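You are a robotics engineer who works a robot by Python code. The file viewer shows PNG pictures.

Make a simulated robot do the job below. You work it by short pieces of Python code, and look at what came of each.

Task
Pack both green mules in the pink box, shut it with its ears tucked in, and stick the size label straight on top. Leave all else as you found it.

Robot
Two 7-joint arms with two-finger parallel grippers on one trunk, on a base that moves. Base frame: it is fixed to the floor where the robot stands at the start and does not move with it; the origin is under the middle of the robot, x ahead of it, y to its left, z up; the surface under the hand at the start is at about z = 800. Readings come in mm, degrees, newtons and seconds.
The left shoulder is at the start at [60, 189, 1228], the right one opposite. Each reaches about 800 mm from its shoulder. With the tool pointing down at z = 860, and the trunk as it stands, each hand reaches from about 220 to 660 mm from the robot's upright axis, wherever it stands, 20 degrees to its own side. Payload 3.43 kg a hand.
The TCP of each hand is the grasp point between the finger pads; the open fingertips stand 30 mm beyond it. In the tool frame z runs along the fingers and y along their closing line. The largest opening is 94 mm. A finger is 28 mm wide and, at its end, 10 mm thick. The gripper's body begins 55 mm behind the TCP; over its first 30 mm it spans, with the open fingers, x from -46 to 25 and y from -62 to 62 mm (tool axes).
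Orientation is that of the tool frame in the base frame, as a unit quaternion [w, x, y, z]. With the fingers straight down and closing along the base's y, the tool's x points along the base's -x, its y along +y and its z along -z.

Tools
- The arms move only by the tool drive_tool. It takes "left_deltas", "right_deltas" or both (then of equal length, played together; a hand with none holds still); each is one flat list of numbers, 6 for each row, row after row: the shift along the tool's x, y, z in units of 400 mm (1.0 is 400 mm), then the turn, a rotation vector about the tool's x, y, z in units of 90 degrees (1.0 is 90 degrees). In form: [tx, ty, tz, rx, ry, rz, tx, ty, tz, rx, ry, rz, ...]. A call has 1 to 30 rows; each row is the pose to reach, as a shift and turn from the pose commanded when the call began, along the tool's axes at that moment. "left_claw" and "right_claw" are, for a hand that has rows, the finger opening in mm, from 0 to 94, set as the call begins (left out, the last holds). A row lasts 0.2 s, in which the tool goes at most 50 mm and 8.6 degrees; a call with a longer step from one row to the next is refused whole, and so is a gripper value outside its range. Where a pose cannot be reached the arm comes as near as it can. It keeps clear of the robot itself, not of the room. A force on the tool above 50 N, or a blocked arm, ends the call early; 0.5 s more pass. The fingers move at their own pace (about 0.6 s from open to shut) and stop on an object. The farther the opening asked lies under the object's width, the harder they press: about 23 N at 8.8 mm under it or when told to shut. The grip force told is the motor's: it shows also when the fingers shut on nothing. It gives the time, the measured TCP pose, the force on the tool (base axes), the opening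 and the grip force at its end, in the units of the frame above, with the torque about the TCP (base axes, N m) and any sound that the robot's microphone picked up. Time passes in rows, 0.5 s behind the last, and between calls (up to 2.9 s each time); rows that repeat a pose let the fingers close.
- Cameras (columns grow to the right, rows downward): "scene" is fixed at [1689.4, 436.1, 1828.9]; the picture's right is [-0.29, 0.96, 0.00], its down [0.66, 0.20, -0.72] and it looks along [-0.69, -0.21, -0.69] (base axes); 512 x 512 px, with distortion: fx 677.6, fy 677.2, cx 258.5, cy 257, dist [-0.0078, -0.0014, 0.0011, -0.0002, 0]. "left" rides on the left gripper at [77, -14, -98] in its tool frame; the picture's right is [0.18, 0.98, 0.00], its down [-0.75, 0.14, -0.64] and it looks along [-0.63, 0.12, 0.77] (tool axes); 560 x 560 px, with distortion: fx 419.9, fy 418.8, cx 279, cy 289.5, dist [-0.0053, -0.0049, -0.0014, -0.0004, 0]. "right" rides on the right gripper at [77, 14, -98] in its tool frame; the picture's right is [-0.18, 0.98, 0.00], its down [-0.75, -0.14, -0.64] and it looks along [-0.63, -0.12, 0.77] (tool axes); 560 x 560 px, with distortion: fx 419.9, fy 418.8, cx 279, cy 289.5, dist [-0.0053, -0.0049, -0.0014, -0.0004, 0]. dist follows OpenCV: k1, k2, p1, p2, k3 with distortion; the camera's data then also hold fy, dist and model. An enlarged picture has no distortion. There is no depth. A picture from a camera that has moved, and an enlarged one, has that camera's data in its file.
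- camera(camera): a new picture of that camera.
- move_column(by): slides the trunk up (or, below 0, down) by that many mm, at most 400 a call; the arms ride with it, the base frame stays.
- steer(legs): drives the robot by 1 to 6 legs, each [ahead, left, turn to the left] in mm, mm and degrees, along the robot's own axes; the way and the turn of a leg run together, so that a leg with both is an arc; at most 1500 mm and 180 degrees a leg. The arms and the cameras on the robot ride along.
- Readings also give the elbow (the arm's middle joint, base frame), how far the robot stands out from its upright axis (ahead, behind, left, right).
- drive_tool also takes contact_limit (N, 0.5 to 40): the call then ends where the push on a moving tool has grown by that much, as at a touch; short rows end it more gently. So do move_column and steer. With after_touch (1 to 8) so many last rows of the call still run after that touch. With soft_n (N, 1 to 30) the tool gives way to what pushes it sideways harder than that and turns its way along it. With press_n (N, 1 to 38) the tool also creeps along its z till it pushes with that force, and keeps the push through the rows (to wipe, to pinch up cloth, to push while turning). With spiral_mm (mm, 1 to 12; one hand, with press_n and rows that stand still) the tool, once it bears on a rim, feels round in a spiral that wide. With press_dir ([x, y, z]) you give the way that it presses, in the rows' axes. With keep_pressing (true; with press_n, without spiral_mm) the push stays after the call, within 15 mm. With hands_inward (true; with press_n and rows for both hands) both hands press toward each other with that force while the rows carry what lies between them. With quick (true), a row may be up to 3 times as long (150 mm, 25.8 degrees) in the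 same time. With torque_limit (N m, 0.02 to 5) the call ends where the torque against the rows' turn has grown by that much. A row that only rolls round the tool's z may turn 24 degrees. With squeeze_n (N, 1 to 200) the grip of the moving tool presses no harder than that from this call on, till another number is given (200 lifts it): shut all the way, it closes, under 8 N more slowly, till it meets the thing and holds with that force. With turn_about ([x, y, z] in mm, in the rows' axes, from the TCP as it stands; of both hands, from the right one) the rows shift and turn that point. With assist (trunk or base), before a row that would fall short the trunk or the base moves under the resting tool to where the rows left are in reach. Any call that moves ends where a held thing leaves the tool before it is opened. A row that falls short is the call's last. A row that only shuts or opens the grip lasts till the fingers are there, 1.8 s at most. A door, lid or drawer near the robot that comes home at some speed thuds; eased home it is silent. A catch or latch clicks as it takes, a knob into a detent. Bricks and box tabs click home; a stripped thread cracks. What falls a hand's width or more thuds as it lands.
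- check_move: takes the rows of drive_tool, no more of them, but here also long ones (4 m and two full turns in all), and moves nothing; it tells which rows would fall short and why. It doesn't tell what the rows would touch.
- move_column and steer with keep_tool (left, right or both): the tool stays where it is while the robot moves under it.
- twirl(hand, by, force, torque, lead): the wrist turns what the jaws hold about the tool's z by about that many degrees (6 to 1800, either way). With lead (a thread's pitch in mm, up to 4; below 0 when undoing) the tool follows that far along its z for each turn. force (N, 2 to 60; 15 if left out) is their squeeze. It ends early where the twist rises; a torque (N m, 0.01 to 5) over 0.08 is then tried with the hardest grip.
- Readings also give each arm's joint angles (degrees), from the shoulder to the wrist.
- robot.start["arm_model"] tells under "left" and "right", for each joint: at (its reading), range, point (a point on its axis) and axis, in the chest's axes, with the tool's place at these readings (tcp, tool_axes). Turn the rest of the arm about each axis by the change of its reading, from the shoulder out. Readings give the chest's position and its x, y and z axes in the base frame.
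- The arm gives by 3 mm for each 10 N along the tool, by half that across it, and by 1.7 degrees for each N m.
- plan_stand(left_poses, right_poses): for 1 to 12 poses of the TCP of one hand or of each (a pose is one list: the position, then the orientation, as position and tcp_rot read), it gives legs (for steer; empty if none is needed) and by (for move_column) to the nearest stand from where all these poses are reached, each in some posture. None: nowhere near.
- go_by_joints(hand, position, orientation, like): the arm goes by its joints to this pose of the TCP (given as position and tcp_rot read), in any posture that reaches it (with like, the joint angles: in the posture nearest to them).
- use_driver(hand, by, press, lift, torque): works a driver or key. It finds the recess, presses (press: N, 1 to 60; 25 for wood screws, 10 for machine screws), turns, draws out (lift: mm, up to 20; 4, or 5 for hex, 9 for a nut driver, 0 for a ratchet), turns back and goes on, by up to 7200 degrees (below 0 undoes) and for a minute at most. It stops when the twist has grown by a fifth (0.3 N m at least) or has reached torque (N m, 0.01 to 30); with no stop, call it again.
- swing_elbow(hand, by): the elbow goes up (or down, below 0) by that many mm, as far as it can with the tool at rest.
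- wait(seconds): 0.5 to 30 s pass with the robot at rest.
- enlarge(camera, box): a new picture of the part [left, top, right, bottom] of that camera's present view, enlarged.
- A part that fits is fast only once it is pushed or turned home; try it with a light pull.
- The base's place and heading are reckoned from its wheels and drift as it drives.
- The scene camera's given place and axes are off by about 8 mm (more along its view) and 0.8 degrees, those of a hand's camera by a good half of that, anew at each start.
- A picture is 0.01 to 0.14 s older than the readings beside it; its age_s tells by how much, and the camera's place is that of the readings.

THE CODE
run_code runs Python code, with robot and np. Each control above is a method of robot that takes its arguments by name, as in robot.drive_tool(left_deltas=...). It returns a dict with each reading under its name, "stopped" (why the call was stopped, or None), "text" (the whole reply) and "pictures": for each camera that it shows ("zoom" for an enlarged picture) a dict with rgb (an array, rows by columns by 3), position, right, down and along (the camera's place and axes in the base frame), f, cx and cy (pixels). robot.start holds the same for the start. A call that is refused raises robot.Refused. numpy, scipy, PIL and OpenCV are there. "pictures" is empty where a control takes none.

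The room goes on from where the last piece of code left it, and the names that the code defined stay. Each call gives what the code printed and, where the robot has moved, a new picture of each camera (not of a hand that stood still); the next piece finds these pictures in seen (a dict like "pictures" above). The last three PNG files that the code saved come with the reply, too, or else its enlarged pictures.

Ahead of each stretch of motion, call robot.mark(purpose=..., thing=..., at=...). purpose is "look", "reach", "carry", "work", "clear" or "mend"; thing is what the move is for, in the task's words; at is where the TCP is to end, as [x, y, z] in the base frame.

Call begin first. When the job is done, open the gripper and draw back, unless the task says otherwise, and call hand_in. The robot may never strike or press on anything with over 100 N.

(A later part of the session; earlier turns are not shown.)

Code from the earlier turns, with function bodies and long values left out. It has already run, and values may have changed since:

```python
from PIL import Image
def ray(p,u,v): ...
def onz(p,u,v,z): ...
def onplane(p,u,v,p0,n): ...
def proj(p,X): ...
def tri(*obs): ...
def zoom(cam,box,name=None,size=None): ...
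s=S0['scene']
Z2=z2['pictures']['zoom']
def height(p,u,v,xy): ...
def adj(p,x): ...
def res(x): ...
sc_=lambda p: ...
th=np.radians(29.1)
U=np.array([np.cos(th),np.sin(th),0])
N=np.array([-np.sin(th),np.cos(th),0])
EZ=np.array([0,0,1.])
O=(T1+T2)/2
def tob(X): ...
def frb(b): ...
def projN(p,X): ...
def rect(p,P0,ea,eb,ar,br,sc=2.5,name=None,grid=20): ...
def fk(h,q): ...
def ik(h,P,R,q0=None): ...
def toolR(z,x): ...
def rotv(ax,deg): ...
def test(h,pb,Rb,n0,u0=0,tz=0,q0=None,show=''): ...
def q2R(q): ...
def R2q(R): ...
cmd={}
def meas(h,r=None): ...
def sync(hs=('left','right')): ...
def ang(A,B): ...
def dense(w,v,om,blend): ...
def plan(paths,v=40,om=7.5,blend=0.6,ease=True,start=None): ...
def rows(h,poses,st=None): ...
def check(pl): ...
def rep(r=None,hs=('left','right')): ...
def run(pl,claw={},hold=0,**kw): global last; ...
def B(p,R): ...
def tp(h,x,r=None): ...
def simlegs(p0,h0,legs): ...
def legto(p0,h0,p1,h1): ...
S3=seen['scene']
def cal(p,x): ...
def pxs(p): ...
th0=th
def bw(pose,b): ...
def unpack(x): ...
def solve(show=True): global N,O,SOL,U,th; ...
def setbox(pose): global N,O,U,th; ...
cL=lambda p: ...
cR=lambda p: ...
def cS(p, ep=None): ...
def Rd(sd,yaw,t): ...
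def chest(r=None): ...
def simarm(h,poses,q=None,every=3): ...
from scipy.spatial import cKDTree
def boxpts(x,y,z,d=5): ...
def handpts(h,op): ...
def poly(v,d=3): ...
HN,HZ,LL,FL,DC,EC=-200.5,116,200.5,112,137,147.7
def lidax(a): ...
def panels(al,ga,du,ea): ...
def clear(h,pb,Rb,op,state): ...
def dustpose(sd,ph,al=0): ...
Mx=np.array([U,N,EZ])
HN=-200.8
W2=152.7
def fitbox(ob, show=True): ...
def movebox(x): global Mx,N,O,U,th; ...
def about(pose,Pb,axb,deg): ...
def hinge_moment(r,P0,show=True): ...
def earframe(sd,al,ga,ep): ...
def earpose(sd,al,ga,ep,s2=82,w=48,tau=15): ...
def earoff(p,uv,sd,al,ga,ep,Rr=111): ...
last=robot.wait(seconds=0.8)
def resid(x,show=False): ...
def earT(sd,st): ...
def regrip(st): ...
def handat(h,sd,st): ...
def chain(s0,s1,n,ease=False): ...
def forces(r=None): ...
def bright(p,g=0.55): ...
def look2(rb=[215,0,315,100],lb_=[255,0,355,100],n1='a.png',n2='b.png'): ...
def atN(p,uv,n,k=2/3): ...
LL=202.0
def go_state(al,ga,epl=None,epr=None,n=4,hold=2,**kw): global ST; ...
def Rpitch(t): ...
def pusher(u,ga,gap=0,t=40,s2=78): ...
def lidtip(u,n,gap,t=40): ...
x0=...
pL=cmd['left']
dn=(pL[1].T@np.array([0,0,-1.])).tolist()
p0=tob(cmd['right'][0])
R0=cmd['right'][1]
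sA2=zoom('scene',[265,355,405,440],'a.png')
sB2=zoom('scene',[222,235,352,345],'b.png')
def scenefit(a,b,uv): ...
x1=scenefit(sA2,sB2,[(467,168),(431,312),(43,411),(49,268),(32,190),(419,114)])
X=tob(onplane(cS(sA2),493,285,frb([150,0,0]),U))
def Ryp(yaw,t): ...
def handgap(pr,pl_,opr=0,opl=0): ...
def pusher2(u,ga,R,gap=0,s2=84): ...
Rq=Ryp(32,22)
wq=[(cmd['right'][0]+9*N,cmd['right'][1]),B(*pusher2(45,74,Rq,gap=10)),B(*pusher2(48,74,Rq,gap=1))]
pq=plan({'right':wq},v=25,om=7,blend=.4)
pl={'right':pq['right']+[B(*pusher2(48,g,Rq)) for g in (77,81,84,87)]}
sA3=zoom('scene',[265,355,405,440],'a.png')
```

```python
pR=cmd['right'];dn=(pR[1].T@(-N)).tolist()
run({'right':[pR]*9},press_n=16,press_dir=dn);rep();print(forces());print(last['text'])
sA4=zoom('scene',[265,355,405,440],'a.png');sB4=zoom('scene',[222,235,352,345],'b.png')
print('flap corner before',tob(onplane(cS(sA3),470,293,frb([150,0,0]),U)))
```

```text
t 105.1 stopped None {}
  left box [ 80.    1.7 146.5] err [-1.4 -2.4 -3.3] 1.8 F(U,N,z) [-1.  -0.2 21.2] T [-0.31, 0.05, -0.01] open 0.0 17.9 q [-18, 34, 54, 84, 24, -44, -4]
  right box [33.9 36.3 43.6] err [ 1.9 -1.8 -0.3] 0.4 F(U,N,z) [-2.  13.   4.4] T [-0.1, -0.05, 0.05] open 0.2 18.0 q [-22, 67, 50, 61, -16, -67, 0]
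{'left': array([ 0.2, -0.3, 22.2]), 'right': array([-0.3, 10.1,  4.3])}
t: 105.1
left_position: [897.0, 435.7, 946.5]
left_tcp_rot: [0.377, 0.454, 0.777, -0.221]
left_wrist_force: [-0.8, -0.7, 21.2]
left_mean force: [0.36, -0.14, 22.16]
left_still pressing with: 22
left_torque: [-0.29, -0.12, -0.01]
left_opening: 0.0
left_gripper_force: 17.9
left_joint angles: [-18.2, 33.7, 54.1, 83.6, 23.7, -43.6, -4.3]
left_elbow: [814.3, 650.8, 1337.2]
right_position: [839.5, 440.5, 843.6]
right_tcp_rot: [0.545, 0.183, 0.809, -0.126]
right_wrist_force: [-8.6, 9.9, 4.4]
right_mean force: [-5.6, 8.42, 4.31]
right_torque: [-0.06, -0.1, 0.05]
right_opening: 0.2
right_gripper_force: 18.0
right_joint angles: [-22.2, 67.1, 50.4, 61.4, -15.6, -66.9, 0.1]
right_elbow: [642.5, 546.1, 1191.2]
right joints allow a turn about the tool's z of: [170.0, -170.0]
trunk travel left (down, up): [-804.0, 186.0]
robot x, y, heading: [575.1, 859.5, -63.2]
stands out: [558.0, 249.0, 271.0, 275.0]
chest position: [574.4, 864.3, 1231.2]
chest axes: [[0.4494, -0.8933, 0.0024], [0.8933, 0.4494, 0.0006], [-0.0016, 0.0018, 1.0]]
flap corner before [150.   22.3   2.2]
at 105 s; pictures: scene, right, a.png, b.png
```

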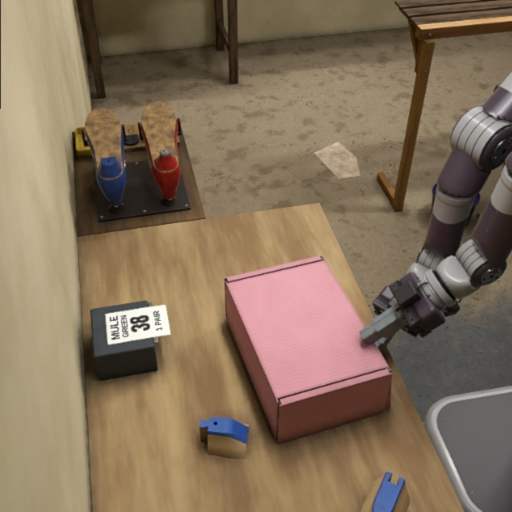

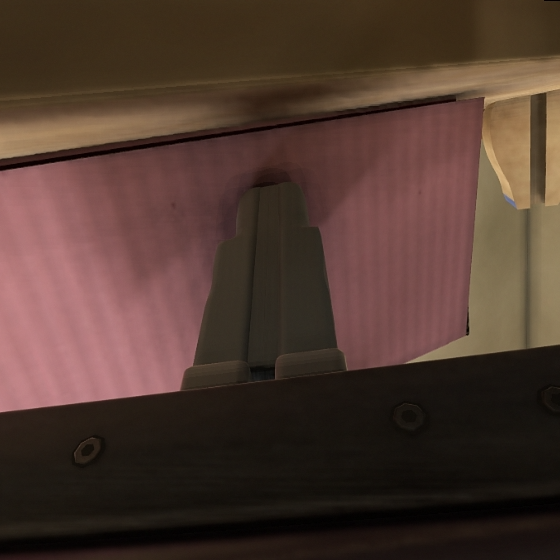

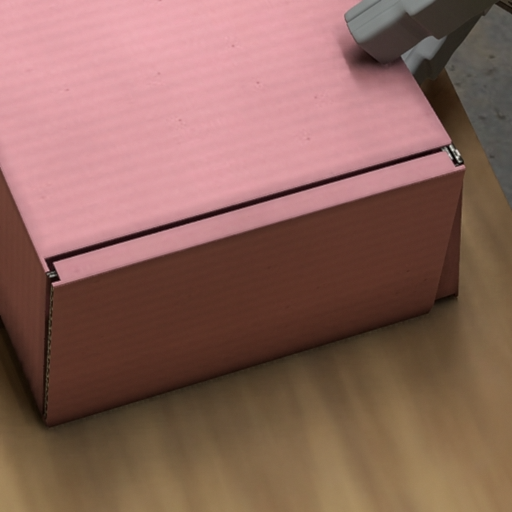

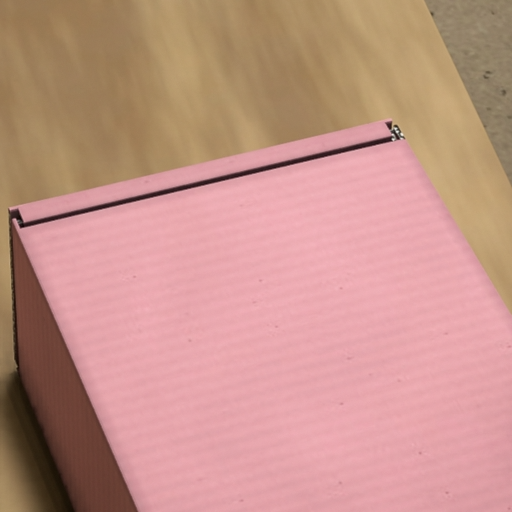

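```python
x1=scenefit(sA4,sB4,[(465,168),(428,312),(48,427),(54,284),(8,208),(391,120)]);movebox(x1-x0)
X=tob(onplane(cS(sA4),459,295,frb([151,0,0]),U));print('flap corner',X,np.degrees(np.arctan2(116-X[2],X[1]-2.6)))
print('yaw from start',np.degrees(th-th0),'centre shift',frb([0,-100,0])-bw([3.33,3.73,-.36],[0,-100,0]))
print('left contact',tob(tp('left',[13,0,30])),'right tip',tob(tp('right',[0,0,30])),[tob(tp('right',[a,b,30])) for a in(-13,13) for b in(-9,9)])
for yaw,t in [(32,22),(40,15),(45,12)]:
    Rq=Ryp(yaw,t);P,R=pusher2(84,83,Rq,s2=90)
    print(yaw,t,P,round(handgap(B(P,R),meas('left'))),round(handgap(B(*pusher2(84,83,Rq,gap=8,s2=90)),meas('left'))),clear('right',pusher2(84,90,Rq,s2=90)[0],R,0,(90,90,90,90)))
r22=zoom('right',[400,60,520,180],'a.png');r22b=zoom('right',[420,270,520,370],'b.png')
```

```text
shift [0.38, -8.17, 2.81] res [0.9 0.6 0.7 0.7 1.2 0.8]
flap corner [151.   17.3   2.7] 82.59285182478061
yaw from start 5.596689272479088 centre shift [11.1 -4.7  0. ]
left contact [ 79.1  -9.6 117.7] right tip [49.7 18.4 32.4] [array([44.4,  9.7, 44.4]), array([60. , 18.6, 44.4]), array([39.5, 18.1, 20.3]), array([55.1, 27.1, 20.3])]
32 22 [69.3 44.5 39. ] 23 23 {'fingers-flap': 2, 'fingers-tray': 3, 'fingers-table': 13}
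40 15 [65.4 42.5 35.4] 41 41 {'fingers-flap': 2, 'fingers-tray': 2, 'fingers-table': 12, 'body-table': 24}
45 12 [63.3 40.9 33.9] 52 50 {'fingers-flap': 1, 'fingers-tray': 2, 'fingers-table': 12, 'body-table': 19}
at 105 s; pictures: a.png, b.png
```

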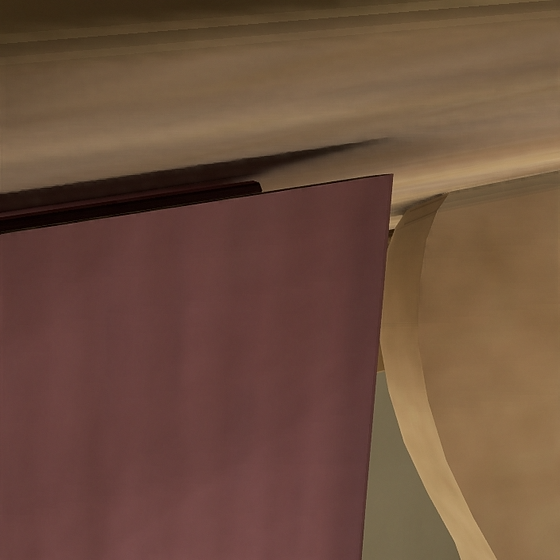

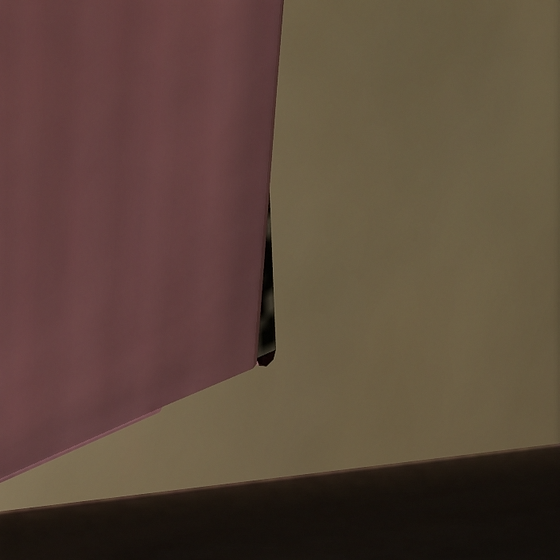

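```python
sync(['right']);Rq=Ryp(40,15)
P,R=pusher2(90,82.6,Rq,s2=90);print([ (P+R@[a,b,30]).round(1) for a in(-13,13) for b in(-9,9)])
p0=cmd['right'][0]
pq=plan({'right':[(p0+11*N,cmd['right'][1]),B(*pusher2(88,82.6,Rq,gap=9,s2=90)),B(*pusher2(90,82.6,Rq,gap=0,s2=90))]},v=16,om=5,blend=.3)
ck=check(pq);print(ck)
if 'every row' in ck:
    robot.mark(purpose='work',thing='front flap of the pink box',at=B(*pusher2(90,90,Rq,s2=90))[0].tolist())
    run(pq);rep()
    pR=cmd['right'];dn=(pR[1].T@(-N)).tolist()
    run({'right':[pR]*10},press_n=20,press_dir=dn);rep();print(forces());print(last['text'][-700:])
    sA5=zoom('scene',[265,355,405,440],'a.png');sB5=zoom('scene',[215,235,345,345],'b.png')
```

```text
[array([85.3, 12.4, 40.3]), array([99.1, 24. , 40.3]), array([80.9, 17.6, 15.2]), array([94.7, 29.2, 15.2])]
every row is in reach
t 106.6 stopped None {}
  left box [ 80.3   5.9 146.7] err [-1.6 -2.6 -3.1] 1.6 F(U,N,z) [-0.1  0.3 21. ] T [-0.37, 0.05, -0.05] open 0.0 18.3 q [-18, 34, 54, 84, 24, -44, -4]
  right box [67.8 38.1 36.7] err [-0.1 -6.1  1.1] 0.4 F(U,N,z) [-4.2  6.4  2.8] T [-0.09, -0.03, -0.1] open 0.2 18.1 q [-22, 76, 46, 53, -27, -71, 2]
t 108.9 stopped None {}
  left box [ 83.1   6.5 123.4] err [  0.3  -0.5 -26.4] 0.2 F(U,N,z) [0.3 0.4 0.4] T [0.02, -0.0, -0.01] open 0.0 18.4 q [-18, 37, 54, 81, 23, -44, -4]
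  right box [71.1  0.6 35.3] err [ 23.9 -35.1  -0.3] 0.3 F(U,N,z) [0.8 2.2 1.5] T [-0.08, -0.02, 0.06] open 0.2 17.5 q [-21, 80, 41, 48, -29, -65, 6]
{'left': array([ 0.1, -0. ,  5.3]), 'right': array([-0.2,  3.1,  1.8])}
7]
left_elbow: [808.0, 643.8, 1319.2]
right_position: [892.2, 425.9, 835.3]
right_tcp_rot: [0.602, 0.108, 0.787, -0.08]
right_wrist_force: [-0.6, 2.3, 1.5]
right_mean force: [-1.92, 2.43, 1.83]
right_torque: [-0.06, -0.06, 0.06]
right_opening: 0.2
right_gripper_force: 17.5
right_joint angles: [-20.6, 79.7, 40.9, 48.2, -29.2, -65.0, 5.8]
right_elbow: [638.2, 538.2, 1149.0]
right joints allow a turn about the tool's z of: [170.0, -180.0]
trunk travel left (down, up): [-804.0, 186.0]
robot x, y, heading: [575.1, 859.5, -63.2]
stands out: [561.0, 249.0, 272.0, 273.0]
chest position: [578.0, 860.9, 1231.6]
chest axes: [[0.4495, -0.8933, -0.0015], [0.8933, 0.4495, -0.0002], [0.0008, -0.0013, 1.0]]
at 109 s; pictures: scene, right, left, a.png, b.png
```

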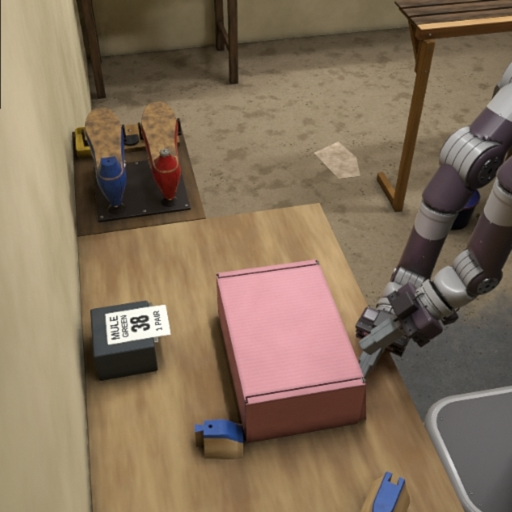

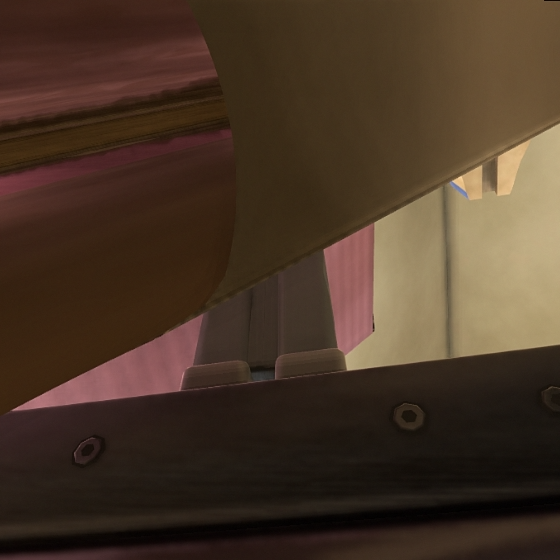

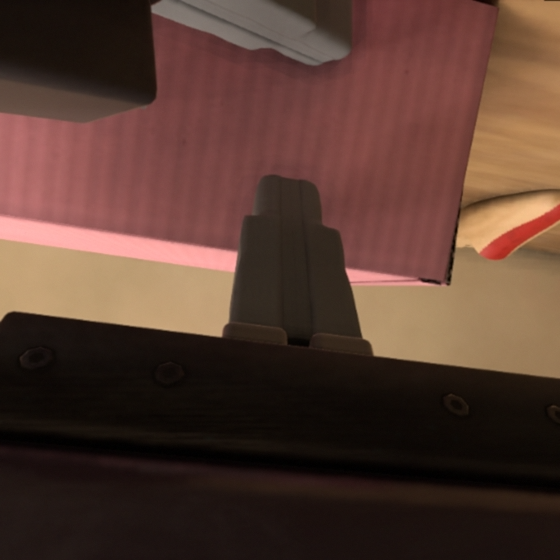

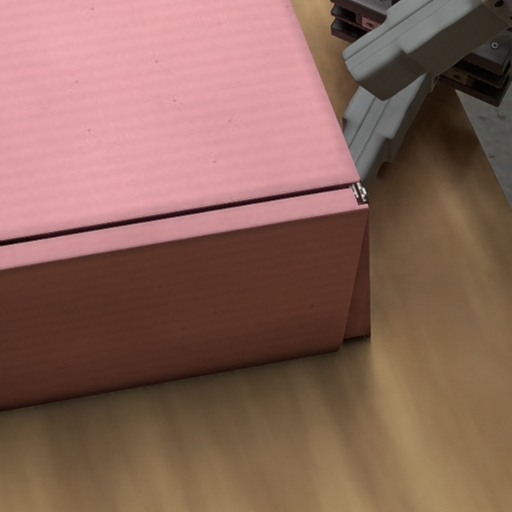

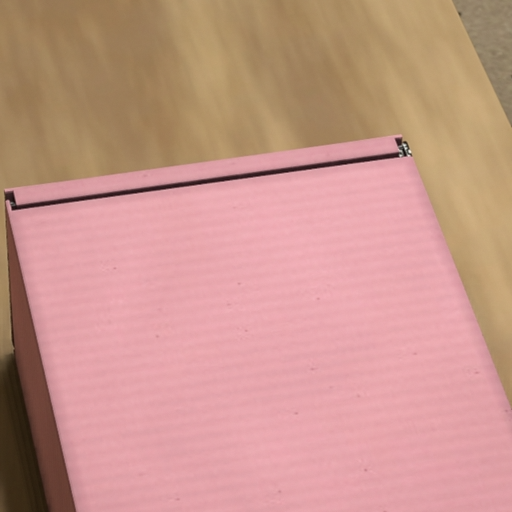

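```python
sA5=zoom('scene',[235,355,375,450],'a.png');sC5=zoom('scene',[185,400,270,470],'b.png')
T_O=bw([3.33,3.73,-.36],[0,0,0]);T_th=th0+np.radians(-.36);TU=np.array([np.cos(T_th),np.sin(T_th),0]);TN=np.array([-np.sin(T_th),np.cos(T_th),0]);TM=np.array([TU,TN,EZ])
def tot(X): return TM@(np.array(X,float)-T_O)
def frt(b): return T_O+TM.T@np.array(b,float)
print('right cam',tot(seen['right']['position']),'tcp',tot(meas('right')[0]),'left',tot(meas('left')[0]),'base',tot(np.r_[last['robot x, y, heading'][:2],800]))
print('table edge',tot(onz(cS(s),317,203,800)),tot(onz(cS(s),464,511,800)))
a=Image.fromarray(s['rgb']).crop((185,400,270,470)).resize((510,420),Image.BICUBIC);b=Image.fromarray(seen['scene']['rgb']).crop((185,400,270,470)).resize((510,420),Image.BICUBIC)
Image.fromarray(np.hstack([np.array(a),np.array(b)])).save('c.png')
```

```text
right cam [ -4.5  87.4 -11.4] tcp [67.8 -2.  35.3] left [ 79.1   5.1 123.4] base [ -1.8 530.6   0. ]
table edge [-454.    62.6    0. ] [352.8  68.9   0. ]
at 109 s; pictures: a.png, b.png, c.png
```

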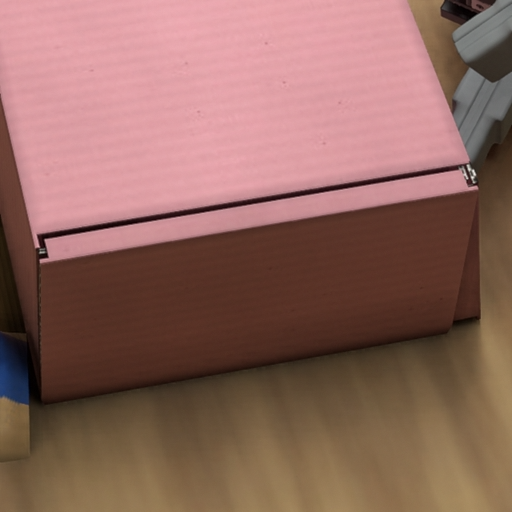

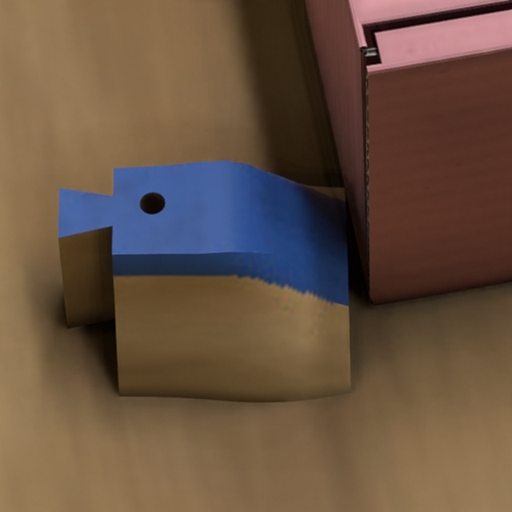

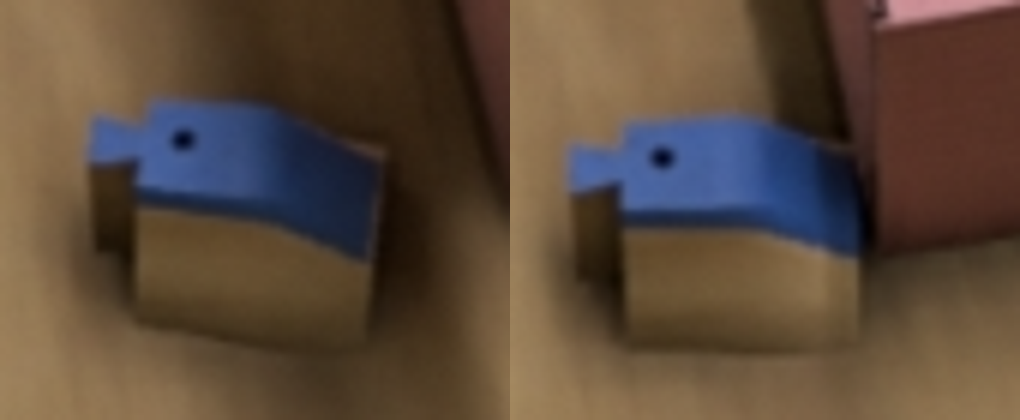

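```python
x1=scenefit(sA5,sB5,[(478,188),(450,333),(42,403),(41,263),(4,189),(402,135)]);movebox(x1-x0)
x1=scenefit(sA5,sB5,[(478,188),(450,333),(42,403),(41,263),(4,189),(402,135)])
X=tob(onplane(cS(sA5),481,317,frb([151,0,0]),U));print('flap corner',X,np.degrees(np.arctan2(116-X[2],X[1]-2.6)))
print('box in start frame',tot(O),np.degrees(th-T_th),'last',[tot(onz(cS(sC5),*uv,800)) for uv in[(120,395),(350,390)]],tot(onz(cS(sC5),345,187,830)))
L23=seen['left'];l23=zoom('left',[400,0,560,160],'a.png');l23b=zoom('left',[390,200,490,300],'b.png')
print('chest low edge guesses',[tot(onplane(cS(S3),*uv,frt([0,0,0]),TU)) for uv in[(490,240),(505,262),(463,180)]])
print('start chest',[onplane(cS(s,0),*uv,np.array([0,0,0.]),np.array([0,1,0.])) for uv in[(240,47),(235,20)]])
```

```text
shift [7.67, -32.4, -7.12] res [0.8 1.1 0.3 1.  1.2 1.2]
shift [0.59, -0.23, 0.19] res [0.8 1.1 0.3 1.  1.2 1.2]
flap corner [151.   17.1   4.1] 82.61001142142062
box in start frame [  7.6 -41.2   0. ] -1.3540590184606094 last [array([ 170.4, -319.7,    0. ]), array([ 182.7, -256.3,    0. ])] [ 136.9 -248.    30. ]
chest low edge guesses [array([  0. , 228. , 243.7]), array([  0. , 275.1, 180.7]), array([  0. , 142.2, 387.9])]
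start chest [array([ 306.,    0., 1126.]), array([ 340.6,    0. , 1204.4])]
at 109 s; pictures: a.png, b.png
```

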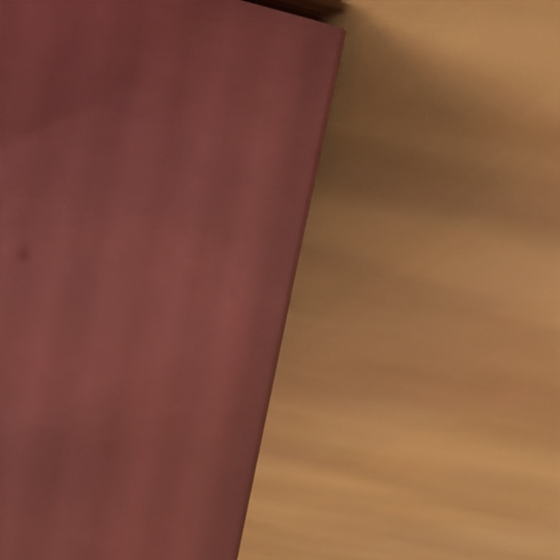

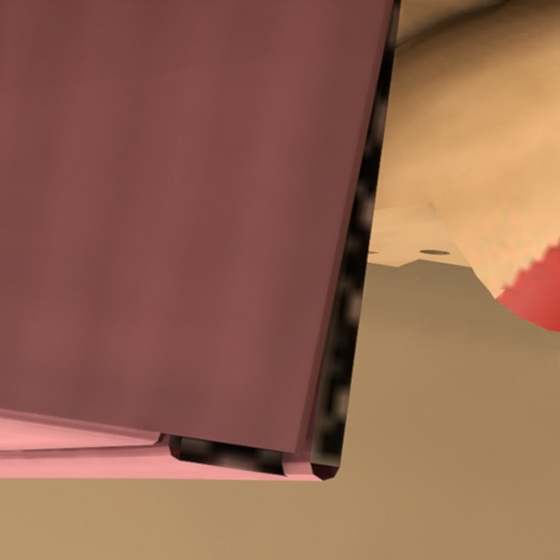

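```python
CUR=(O.copy(),th)
def T(p,R): return frt(p),TM.T@R
HZ=114.5;Hh=np.array([0,HN,HZ])
sync()
def jpath(h,goal,n,q0=None,start=None,seed=None):
    # rows along a straight line in joint space (no wrist flip), ending exactly at the goal
    c,A=chest();st=start or cmd[h]
    qa,_=ik(h,A.T@(st[0]-c),A.T@st[1],last[h+'_joint angles'] if q0 is None else q0);qb,e=ik(h,A.T@(goal[0]-c),A.T@goal[1],qa if seed is None else seed)
    out=[]
    for a in np.linspace(0,1,n+1)[1:-1]:
        p,R,_=fk(h,qa*(1-a)+qb*a);out.append((A@p+c,A@R))
    return out+[goal],qb,e
Rq=Ryp(35,35);Pq,_=pusher2(42,90,Rq,s2=92);print('stop pose',Pq,[(Pq+Rq@[a,b,30]).round(1) for a in(-13,13) for b in(-9,9)])
ADV=170
up=T([75,12,185],TM@cmd['left'][1]);goal=T([40,-278+ADV,180],Rpitch(75))
jl,qb,e=jpath('left',goal,8,start=up,seed=[-15,70,10,60,0,30,15]);print(qb,e)
pl=plan({'left':[up]+jl,'right':[T(tot(cmd['right'][0])+[-12,25,6],TM@cmd['right'][1]),T(Pq,Rq)]},v=32,om=7,blend=.5)
for (p,R),pr in zip(pl['left'],pl['right']): print(tot(p).round(0),tot(pr[0]).round(0),round(handgap(pr,(p,R),0,70)),clear('left',tob(p),Mx@R,70,(90,83,90,90)),clear('right',tob(pr[0]),Mx@pr[1],0,(90,83,90,90)))
print(check(pl));simarm('left',pl['left'],every=2)
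n0=530.6-ADV
test('left',[40,-278,78],Rpitch(75),n0,q0=qb,show='hook');test('left',[40,-215,72],Rpitch(90),n0,q0=qb,show='end');test('right',Pq,Rq,n0,q0=last['right_joint angles'],show='stop');
```

```text
stop pose [27.9 34.  39.7] [array([38.9,  2.6, 33.1]), array([53.6, 12.9, 33.1]), array([30.4, 14.8, 11.9]), array([45.1, 25.1, 11.9])]
[-13.8  65.8   5.2  56.8  -6.6  38.   20.5] 5.278231304953442e-05
[ 78.   7. 141.] [64.  5. 37.] 32 {'fingers-lid': 25, 'fingers-flap': 23, 'fingers-tray': 24} {'fingers-flap': 8, 'fingers-tray': 18, 'fingers-table': 16}
[ 75.   9. 168.] [58. 16. 39.] 56 {} {'fingers-flap': 18, 'fingers-table': 18}
[ 64.   1. 180.] [53. 22. 41.] 71 {} {'fingers-flap': 24, 'fingers-table': 18}
[ 45. -18. 176.] [49. 25. 41.] 62 {} {'fingers-table': 17}
[ 26. -40. 171.] [45. 27. 41.] 61 {'fingers-lid': 19, 'fingers-flap': 21, 'fingers-tray': 19} {'fingers-table': 16}
[ 14. -61. 169.] [41. 29. 40.] 70 {'fingers-lid': 15} {'fingers-table': 15}
[ 12. -79. 169.] [37. 30. 40.] 84 {'fingers-lid': 16} {'fingers-table': 13}
[ 21. -94. 172.] [33. 32. 40.] 101 {'fingers-lid': 21} {'fingers-table': 12}
[  33. -104.  177.] [30. 33. 40.] 116 {} {'fingers-table': 11}
[  40. -108.  180.] [28. 34. 40.] 123 {} {'fingers-table': 11}
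every row is in reach
0 err 0.0 dq 3 [-18.  34.  54.  84.  24. -43.  -4.] tcp [ 69.  50. 141.] wrist [ 64. 207. 272.] elb [ 88. 276. 535.]
2 err 0.0 dq 6 [-19.  27.  51.  88.  25. -35.  -5.] tcp [ 55.  43. 180.] wrist [ 57. 195. 317.] elb [ 90. 289. 572.]
4 err 0.0 dq 11 [-17.  35.  43.  76.  19. -14.  -1.] tcp [ 19.   2. 171.] wrist [ 43. 129. 331.] elb [ 89. 269. 560.]
6 err 0.0 dq 19 [-16.  50.  24.  67.   2.  11.  14.] tcp [  6. -38. 169.] wrist [ 34.  51. 351.] elb [ 88. 238. 542.]
8 err 0.0 dq 10 [-14.  60.  15.  54.  -5.  34.  19.] tcp [ 27. -62. 177.] wrist [ 32.  -3. 373.] elb [ 92. 221. 518.]
9 err 0.0 dq 5 [-14.  63.  12.  51.  -6.  39.  20.] tcp [ 34. -66. 180.] wrist [ 33. -13. 378.] elb [ 92. 217. 512.]
hook left n0 360.6 tz 0 err 0.0 [-16.  83.   3.  44.  -7.  36.  21.] elbow [102.  -4. 423.] wrist [  40. -225.  276.]
end left n0 360.6 tz 0 err 0.0 [-16.  80.   4.  49.   0.  47.  16.] elbow [101.  -3. 437.] wrist [  40. -215.  277.]
stop right n0 360.6 tz 0 err 0.0 [-43.  55.  61.  88.   6. -79.   3.] elbow [-14. 113. 418.] wrist [-68. 172. 157.]
at 109 s; pictures: scene
```

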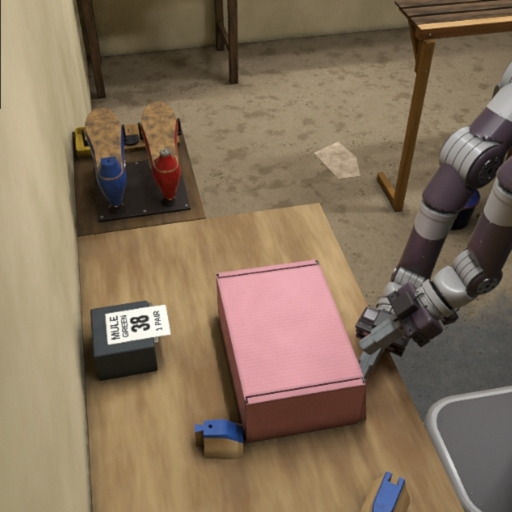

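```python
ADV=178;UQ=0
Rq=Ryp(42,35);Pq,_=pusher2(UQ+4,90,Rq,s2=92);print('stop pose',Pq,[(Pq+Rq@[a,b,30]).round(1) for a in(-13,13) for b in(-9,9)],clear('right',Pq,Rq,0,(90,90,90,90)))
up=T([85,12,192],TM@cmd['left'][1]);goal=T([UQ,-278+ADV,180],Rpitch(75))
jl,qb,e=jpath('left',goal,8,start=up,seed=[-15,70,10,60,0,30,15]);print(qb,e)
pl=plan({'left':[up]+jl,'right':[T(tot(cmd['right'][0])+[-14,25,6],TM@cmd['right'][1]),T(Pq,Rq)]},v=32,om=7,blend=.5)
for (p,R),pr in zip(pl['left'],pl['right']): print(tot(p).round(0),tot(pr[0]).round(0),round(handgap(pr,(p,R),0,70)),clear('left',tob(p),Mx@R,70,(90,83,90,90)),clear('right',tob(pr[0]),Mx@pr[1],0,(90,83,90,90)))
print(check(pl))
sh=np.array([0,ADV,0])
p2=plan({'left':[T(np.array([UQ,-278,78])+sh,Rpitch(75)),T(np.array([UQ,-215,74])+sh,Rpitch(90))],'right':[T(Pq+sh*.8,Rq),T(Pq+sh,Rq)]},start={h:pl[h][-1] for h in pl})
print(check({h:pl[h]+p2[h] for h in pl}))
n0=530.6-ADV
test('left',[UQ,-278,78],Rpitch(75),n0,q0=qb,show='hook');test('left',[UQ,-215,74],Rpitch(90),n0,q0=qb,show='end');test('right',Pq,Rq,n0,q0=last['right_joint angles'],show='stop');
```

```text
stop pose [-12.4  32.4  39.7] [array([ 2.3,  2.6, 33.1]), array([15.7, 14.6, 33.1]), array([-7.7, 13.7, 11.9]), array([ 5.7, 25.7, 11.9])] {'fingers-flap': 2, 'fingers-tray': 2, 'fingers-table': 11, 'body-flap': 22, 'body-tray': 23}
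[-18.1  67.1   4.5  54.9  -8.   39.7  25.7] 8.102168052335853e-05
[ 81.   7. 142.] [64.  5. 37.] 34 {'fingers-flap': 24, 'fingers-tray': 25} {'fingers-flap': 8, 'fingers-tray': 18, 'fingers-table': 15}
[ 83.   9. 172.] [56. 14. 39.] 61 {} {'fingers-flap': 17, 'fingers-table': 17}
[ 74.   3. 187.] [48. 21. 40.] 76 {} {'fingers-flap': 23, 'fingers-table': 18}
[ 51. -15. 183.] [39. 24. 41.] 75 {} {'fingers-table': 17}
[ 27. -35. 177.] [29. 26. 41.] 69 {'fingers-tray': 25} {'fingers-table': 16}
[  6. -54. 173.] [19. 28. 40.] 73 {'fingers-lid': 19} {'fingers-table': 15}
[ -8. -73. 171.] [ 9. 29. 40.] 85 {'fingers-lid': 18} {'fingers-table': 14}
[ -9. -87. 173.] [-1. 31. 40.] 100 {'fingers-lid': 22} {'fingers-table': 12}
[ -4. -96. 177.] [-8. 32. 40.] 112 {} {'fingers-table': 11}
[   0. -100.  180.] [-12.  32.  40.] 118 {} {'fingers-table': 11}
every row is in reach
every row is in reach
hook left n0 352.6 tz 0 err 0.0 [-20.  85.   2.  41.  -8.  38.  26.] elbow [ 80.  -5. 416.] wrist [   0. -225.  276.]
end left n0 352.6 tz 0 err 0.0 [-20.  81.   3.  47.   0.  48.  20.] elbow [ 78.  -4. 433.] wrist [   0. -215.  279.]
stop right n0 352.6 tz 0 err 0.0 [-25.  55.  64.  89. -14. -83.  -8.] elbow [-82.  67. 411.] wrist [-125.  157.  157.]
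at 109 s; pictures: scene
```

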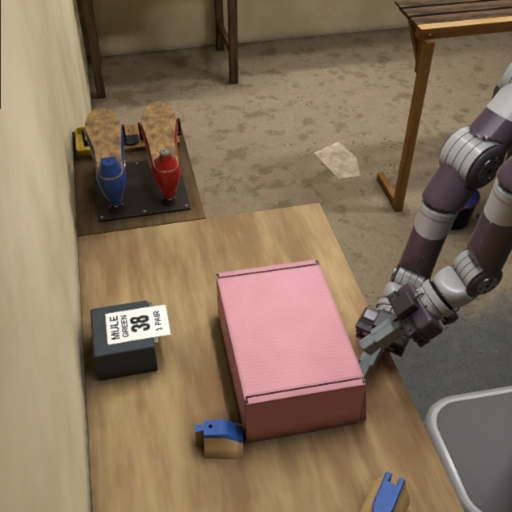

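```python
robot.mark(purpose='mend',thing='pink box',at=frt([UQ,-278,78]).tolist())
run(pl,claw={'left':70},squeeze_n=200);rep()
if not last['stopped']:
    keepR=cmd['right']
    last=robot.steer(legs=[[177.9,6.0,0]],keep_tool='right');sync();rep()
    print(tot(meas('left')[0]),tot(meas('right')[0]),last['robot x, y, heading'],tot(last['left_elbow']),tot(last['right_elbow']))
```

```text
t 111.9 stopped None {}
  left box [ -7.6 -58.4 177. ] err [-1.6 -0.1 -3. ] 0.5 F(U,N,z) [0.9 0.4 0. ] T [-0.01, 0.03, 0.0] open 70.7 0.0 q [-18, 74, -10, 65, -9, 38, 26]
  right box [-23.1  71.8  39.9] err [-0.6 -1.8  0.2] 0.2 F(U,N,z) [-0.1  0.5  0.2] T [0.01, -0.02, 0.01] open 0.2 18.0 q [-13, 60, 49, 68, -31, -52, 2]
t 116.2 stopped None {}
  left box [  -4.2 -236.5  177.7] err [0. 0. 0.] 0.0 F(U,N,z) [ 0.7 -0.1  0.1] T [-0.0, 0.01, 0.01] open 70.7 0.0 q [-18, 74, -10, 65, -9, 38, 26]
  right box [-23.   72.   39.3] err [0. 0. 0.] 0.0 F(U,N,z) [0.8 0.2 0.1] T [-0.03, 0.04, 0.0] open 0.2 17.9 q [-26, 52, 70, 84, -14, -80, -8]
[  -2.2 -277.5  177.7] [-13.7  31.3  39.3] [663.5, 703.0, -63.1] [ 78.2  -0.2 516.9] [-89.8  79.9 415.8]
at 116 s; pictures: scene, right, left
```

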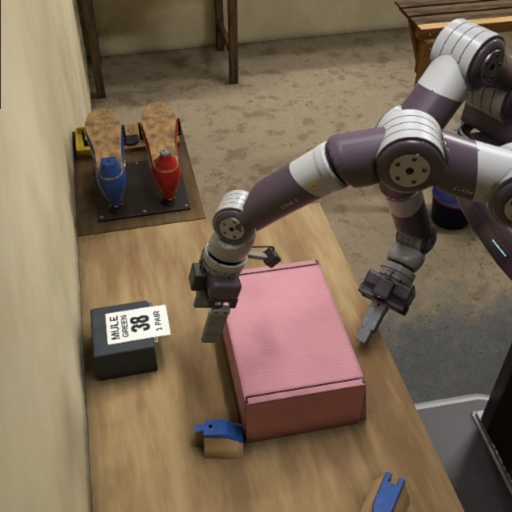

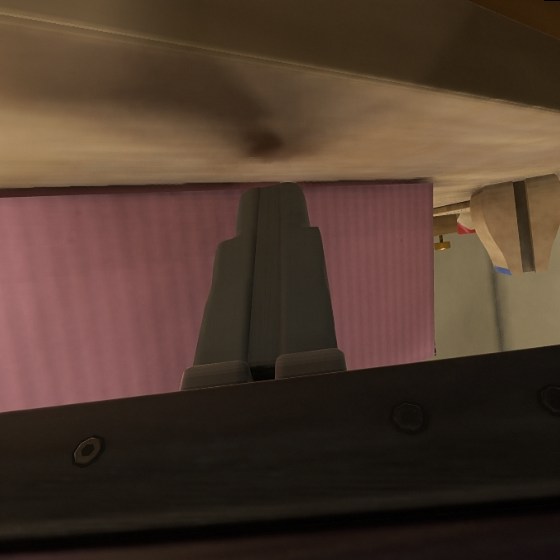

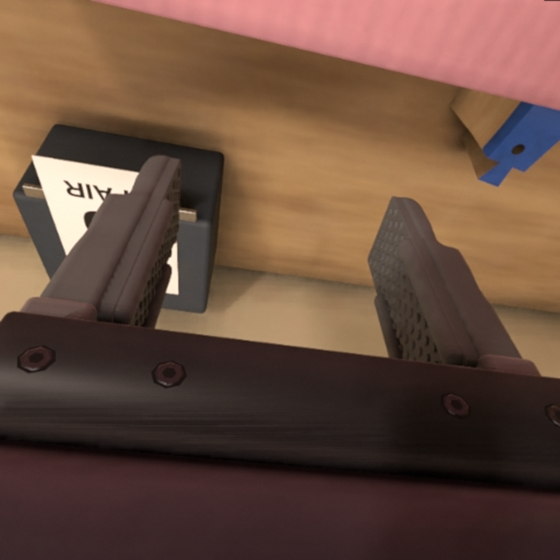

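```python
L24=seen['left']
print('back edge',[tot(onz(cL(L24),*uv,915.5)) for uv in [(95,0),(330,52),(559,108)]])
l24=zoom('left',[5,110,235,340],'a.png');P24=meas('left')
s24=zoom('scene',[180,260,270,350],'b.png');print(proj(cS(s24),tp('left',[14,45,30])),proj(cS(s24),tp('left',[-14,45,30])))
print('label (scene)',[tot(onz(cS(Z2),*uv,870)) for uv in [(139,133),(376,97),(397,213),(149,253),(324,88),(347,241)]])
print('label (left)',[tot(onz(cL(L24),*uv,870)) for uv in [(33,156),(137,172),(178,294),(23,186),(196,211)]])
```

```text
back edge [array([ -67.7, -240.1,  115.5]), array([   5.8, -241.3,  115.5]), array([  90.4, -243.9,  115.5])]
[209.2 460.8] [117.9 459.9]
label (scene) [array([-130.2, -457.7,   70. ]), array([-129.6, -343.1,   70. ]), array([ -53.7, -342.8,   70. ]), array([ -54. , -457.8,   70. ]), array([-141. , -367.3,   70. ]), array([ -41.7, -367.7,   70. ])]
label (left) [array([-131.5, -345.1,   70. ]), array([ -75.6, -344.6,   70. ]), array([ -55.2, -462.5,   70. ]), array([-143.9, -369.2,   70. ]), array([ -42.4, -367.9,   70. ])]
at 116 s; pictures: a.png, b.png
```

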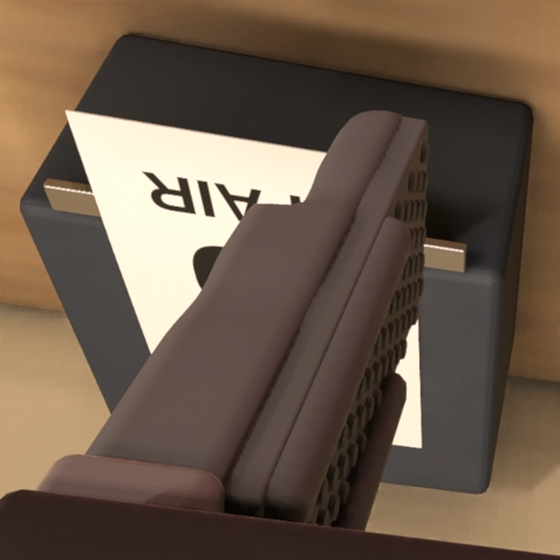

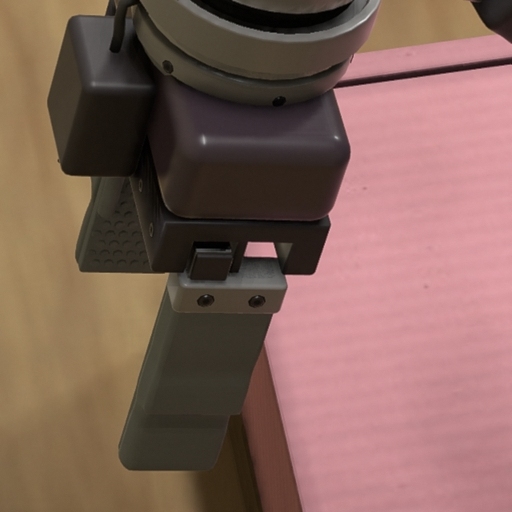

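```python
O=T_O.copy();th=T_th;movebox([5,0,0])
robot.mark(purpose='mend',thing='pink box',at=frt([UQ,-226,74]).tolist())
pl=plan({'left':[T([0,-279,84],Rpitch(76)),T([0,-266,78],Rpitch(79))]},v=28,om=6,blend=.3)
p2=plan({'left':[T([0,-246,75],Rpitch(89)),T([0,-227,74],Rpitch(90))]},v=7,om=3,blend=.3,start={'left':pl['left'][-1]})
pl['left']+=p2['left'];ck=check(pl);print(ck,len(pl['left']))
if 'every row' in ck:
    run(pl,hold=2);rep();print(forces());print(tot(meas('left')[0]),tot(meas('right')[0]))
    sA6=zoom('scene',[255,350,405,445],'a.png')
```

```text
every row is in reach 14
t 119.6 stopped None {}
  left box [  -4.8 -227.5   74. ] err [ 0.4 -0.5 -0. ] 0.3 F(U,N,z) [ 0.1 -3.9 -1. ] T [0.12, -0.08, 0.04] open 70.8 0.2 q [-18, 87, -8, 53, 0, 48, 20]
  right box [-18.8  32.   39.4] err [-0.3  0.4  0.1] 0.0 F(U,N,z) [0.2 3.1 2.1] T [-0.03, -0.04, 0.06] open 0.2 17.8 q [-26, 52, 70, 84, -14, -80, -8]
{'left': array([ 0.1, -4.9,  0.2]), 'right': array([-0. ,  2.9,  1.4])}
[   0.2 -227.6   74. ] [-13.8  31.8  39.4]
at 120 s; pictures: scene, left, a.png
```

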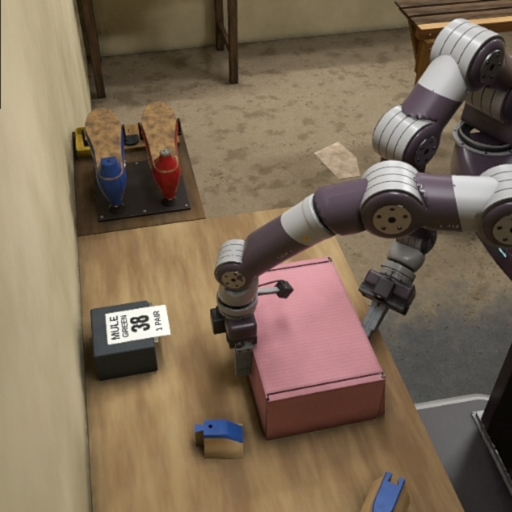

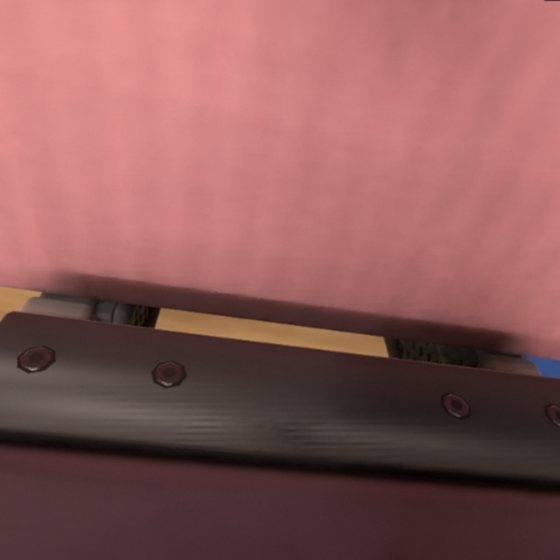

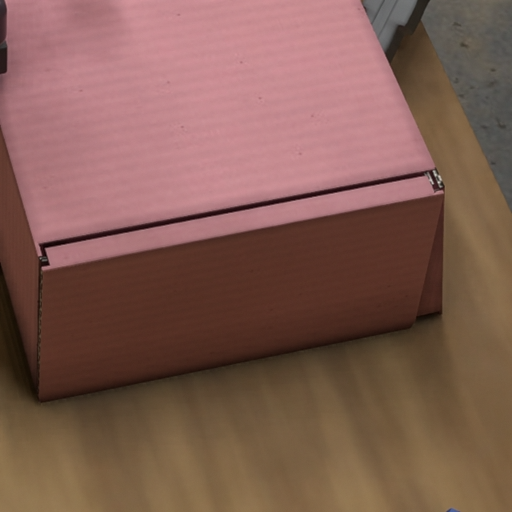

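```python
robot.mark(purpose='work',thing='front flap of the pink box',at=frt([UQ,-213,74]).tolist())
pL=cmd['left'];dn=(pL[1].T@N).tolist()
run({'left':[pL]*11},press_n=24,press_dir=dn);rep();print(forces());print([l for l in last['text'].split('\n') if 'sound' in l or 'heard' in l or 'click' in l])
print(tot(meas('left')[0]),tot(meas('right')[0]))
sA7=zoom('scene',[255,350,405,445],'a.png')
```

```text
t 122.1 stopped None {}
  left box [  -4.3 -215.    80.5] err [-5.1 10.7  6.5] 0.8 F(U,N,z) [  0.7 -21.7   5. ] T [0.16, -0.1, 0.01] open 70.8 0.3 q [-18, 82, -6, 60, 0, 43, 20]
  right box [-20.7  38.5  39.5] err [-5.1  5.2  0.2] 0.9 F(U,N,z) [ 0.6 18.   2.2] T [0.07, -0.06, 0.23] open 0.2 18.2 q [-26, 52, 70, 84, -15, -80, -8]
{'left': array([ -0. , -16. ,   2.8]), 'right': array([ 0.6, 12.5,  1.9])}
[]
[   0.7 -215.2   80.5] [-15.7  38.4  39.5]
at 122 s; pictures: scene, right, left, a.png
```

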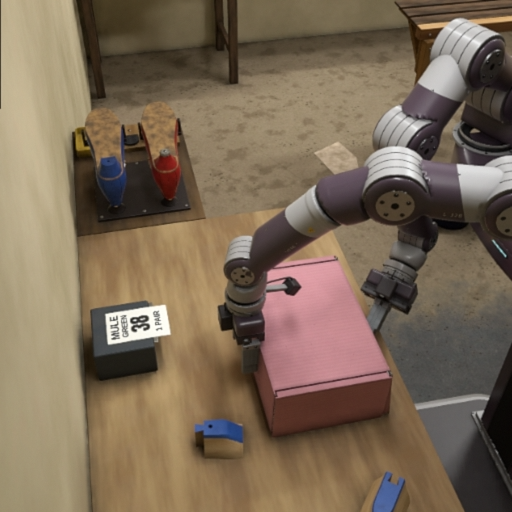

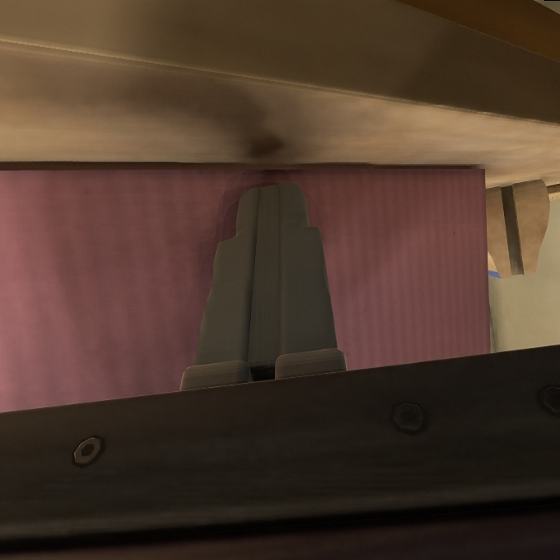

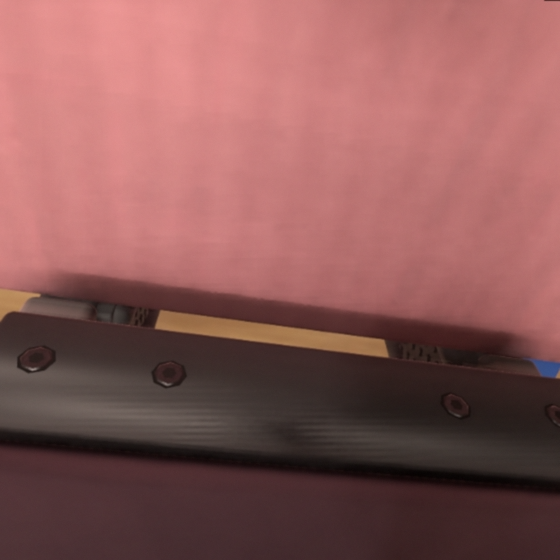

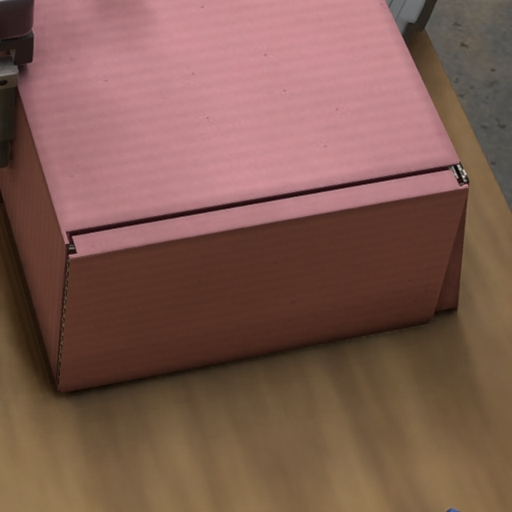

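```python
def big(p,n,g=0.7,s_=900): Image.fromarray(bright(p,g)).resize((s_,s_),Image.BICUBIC).save(n)
big(zoom('scene',[370,355,410,395]),'a.png');big(zoom('scene',[365,390,405,430]),'b.png');big(zoom('scene',[315,240,355,280]),'c.png')
```

```text
at 122 s; pictures: a.png, b.png, c.png
```

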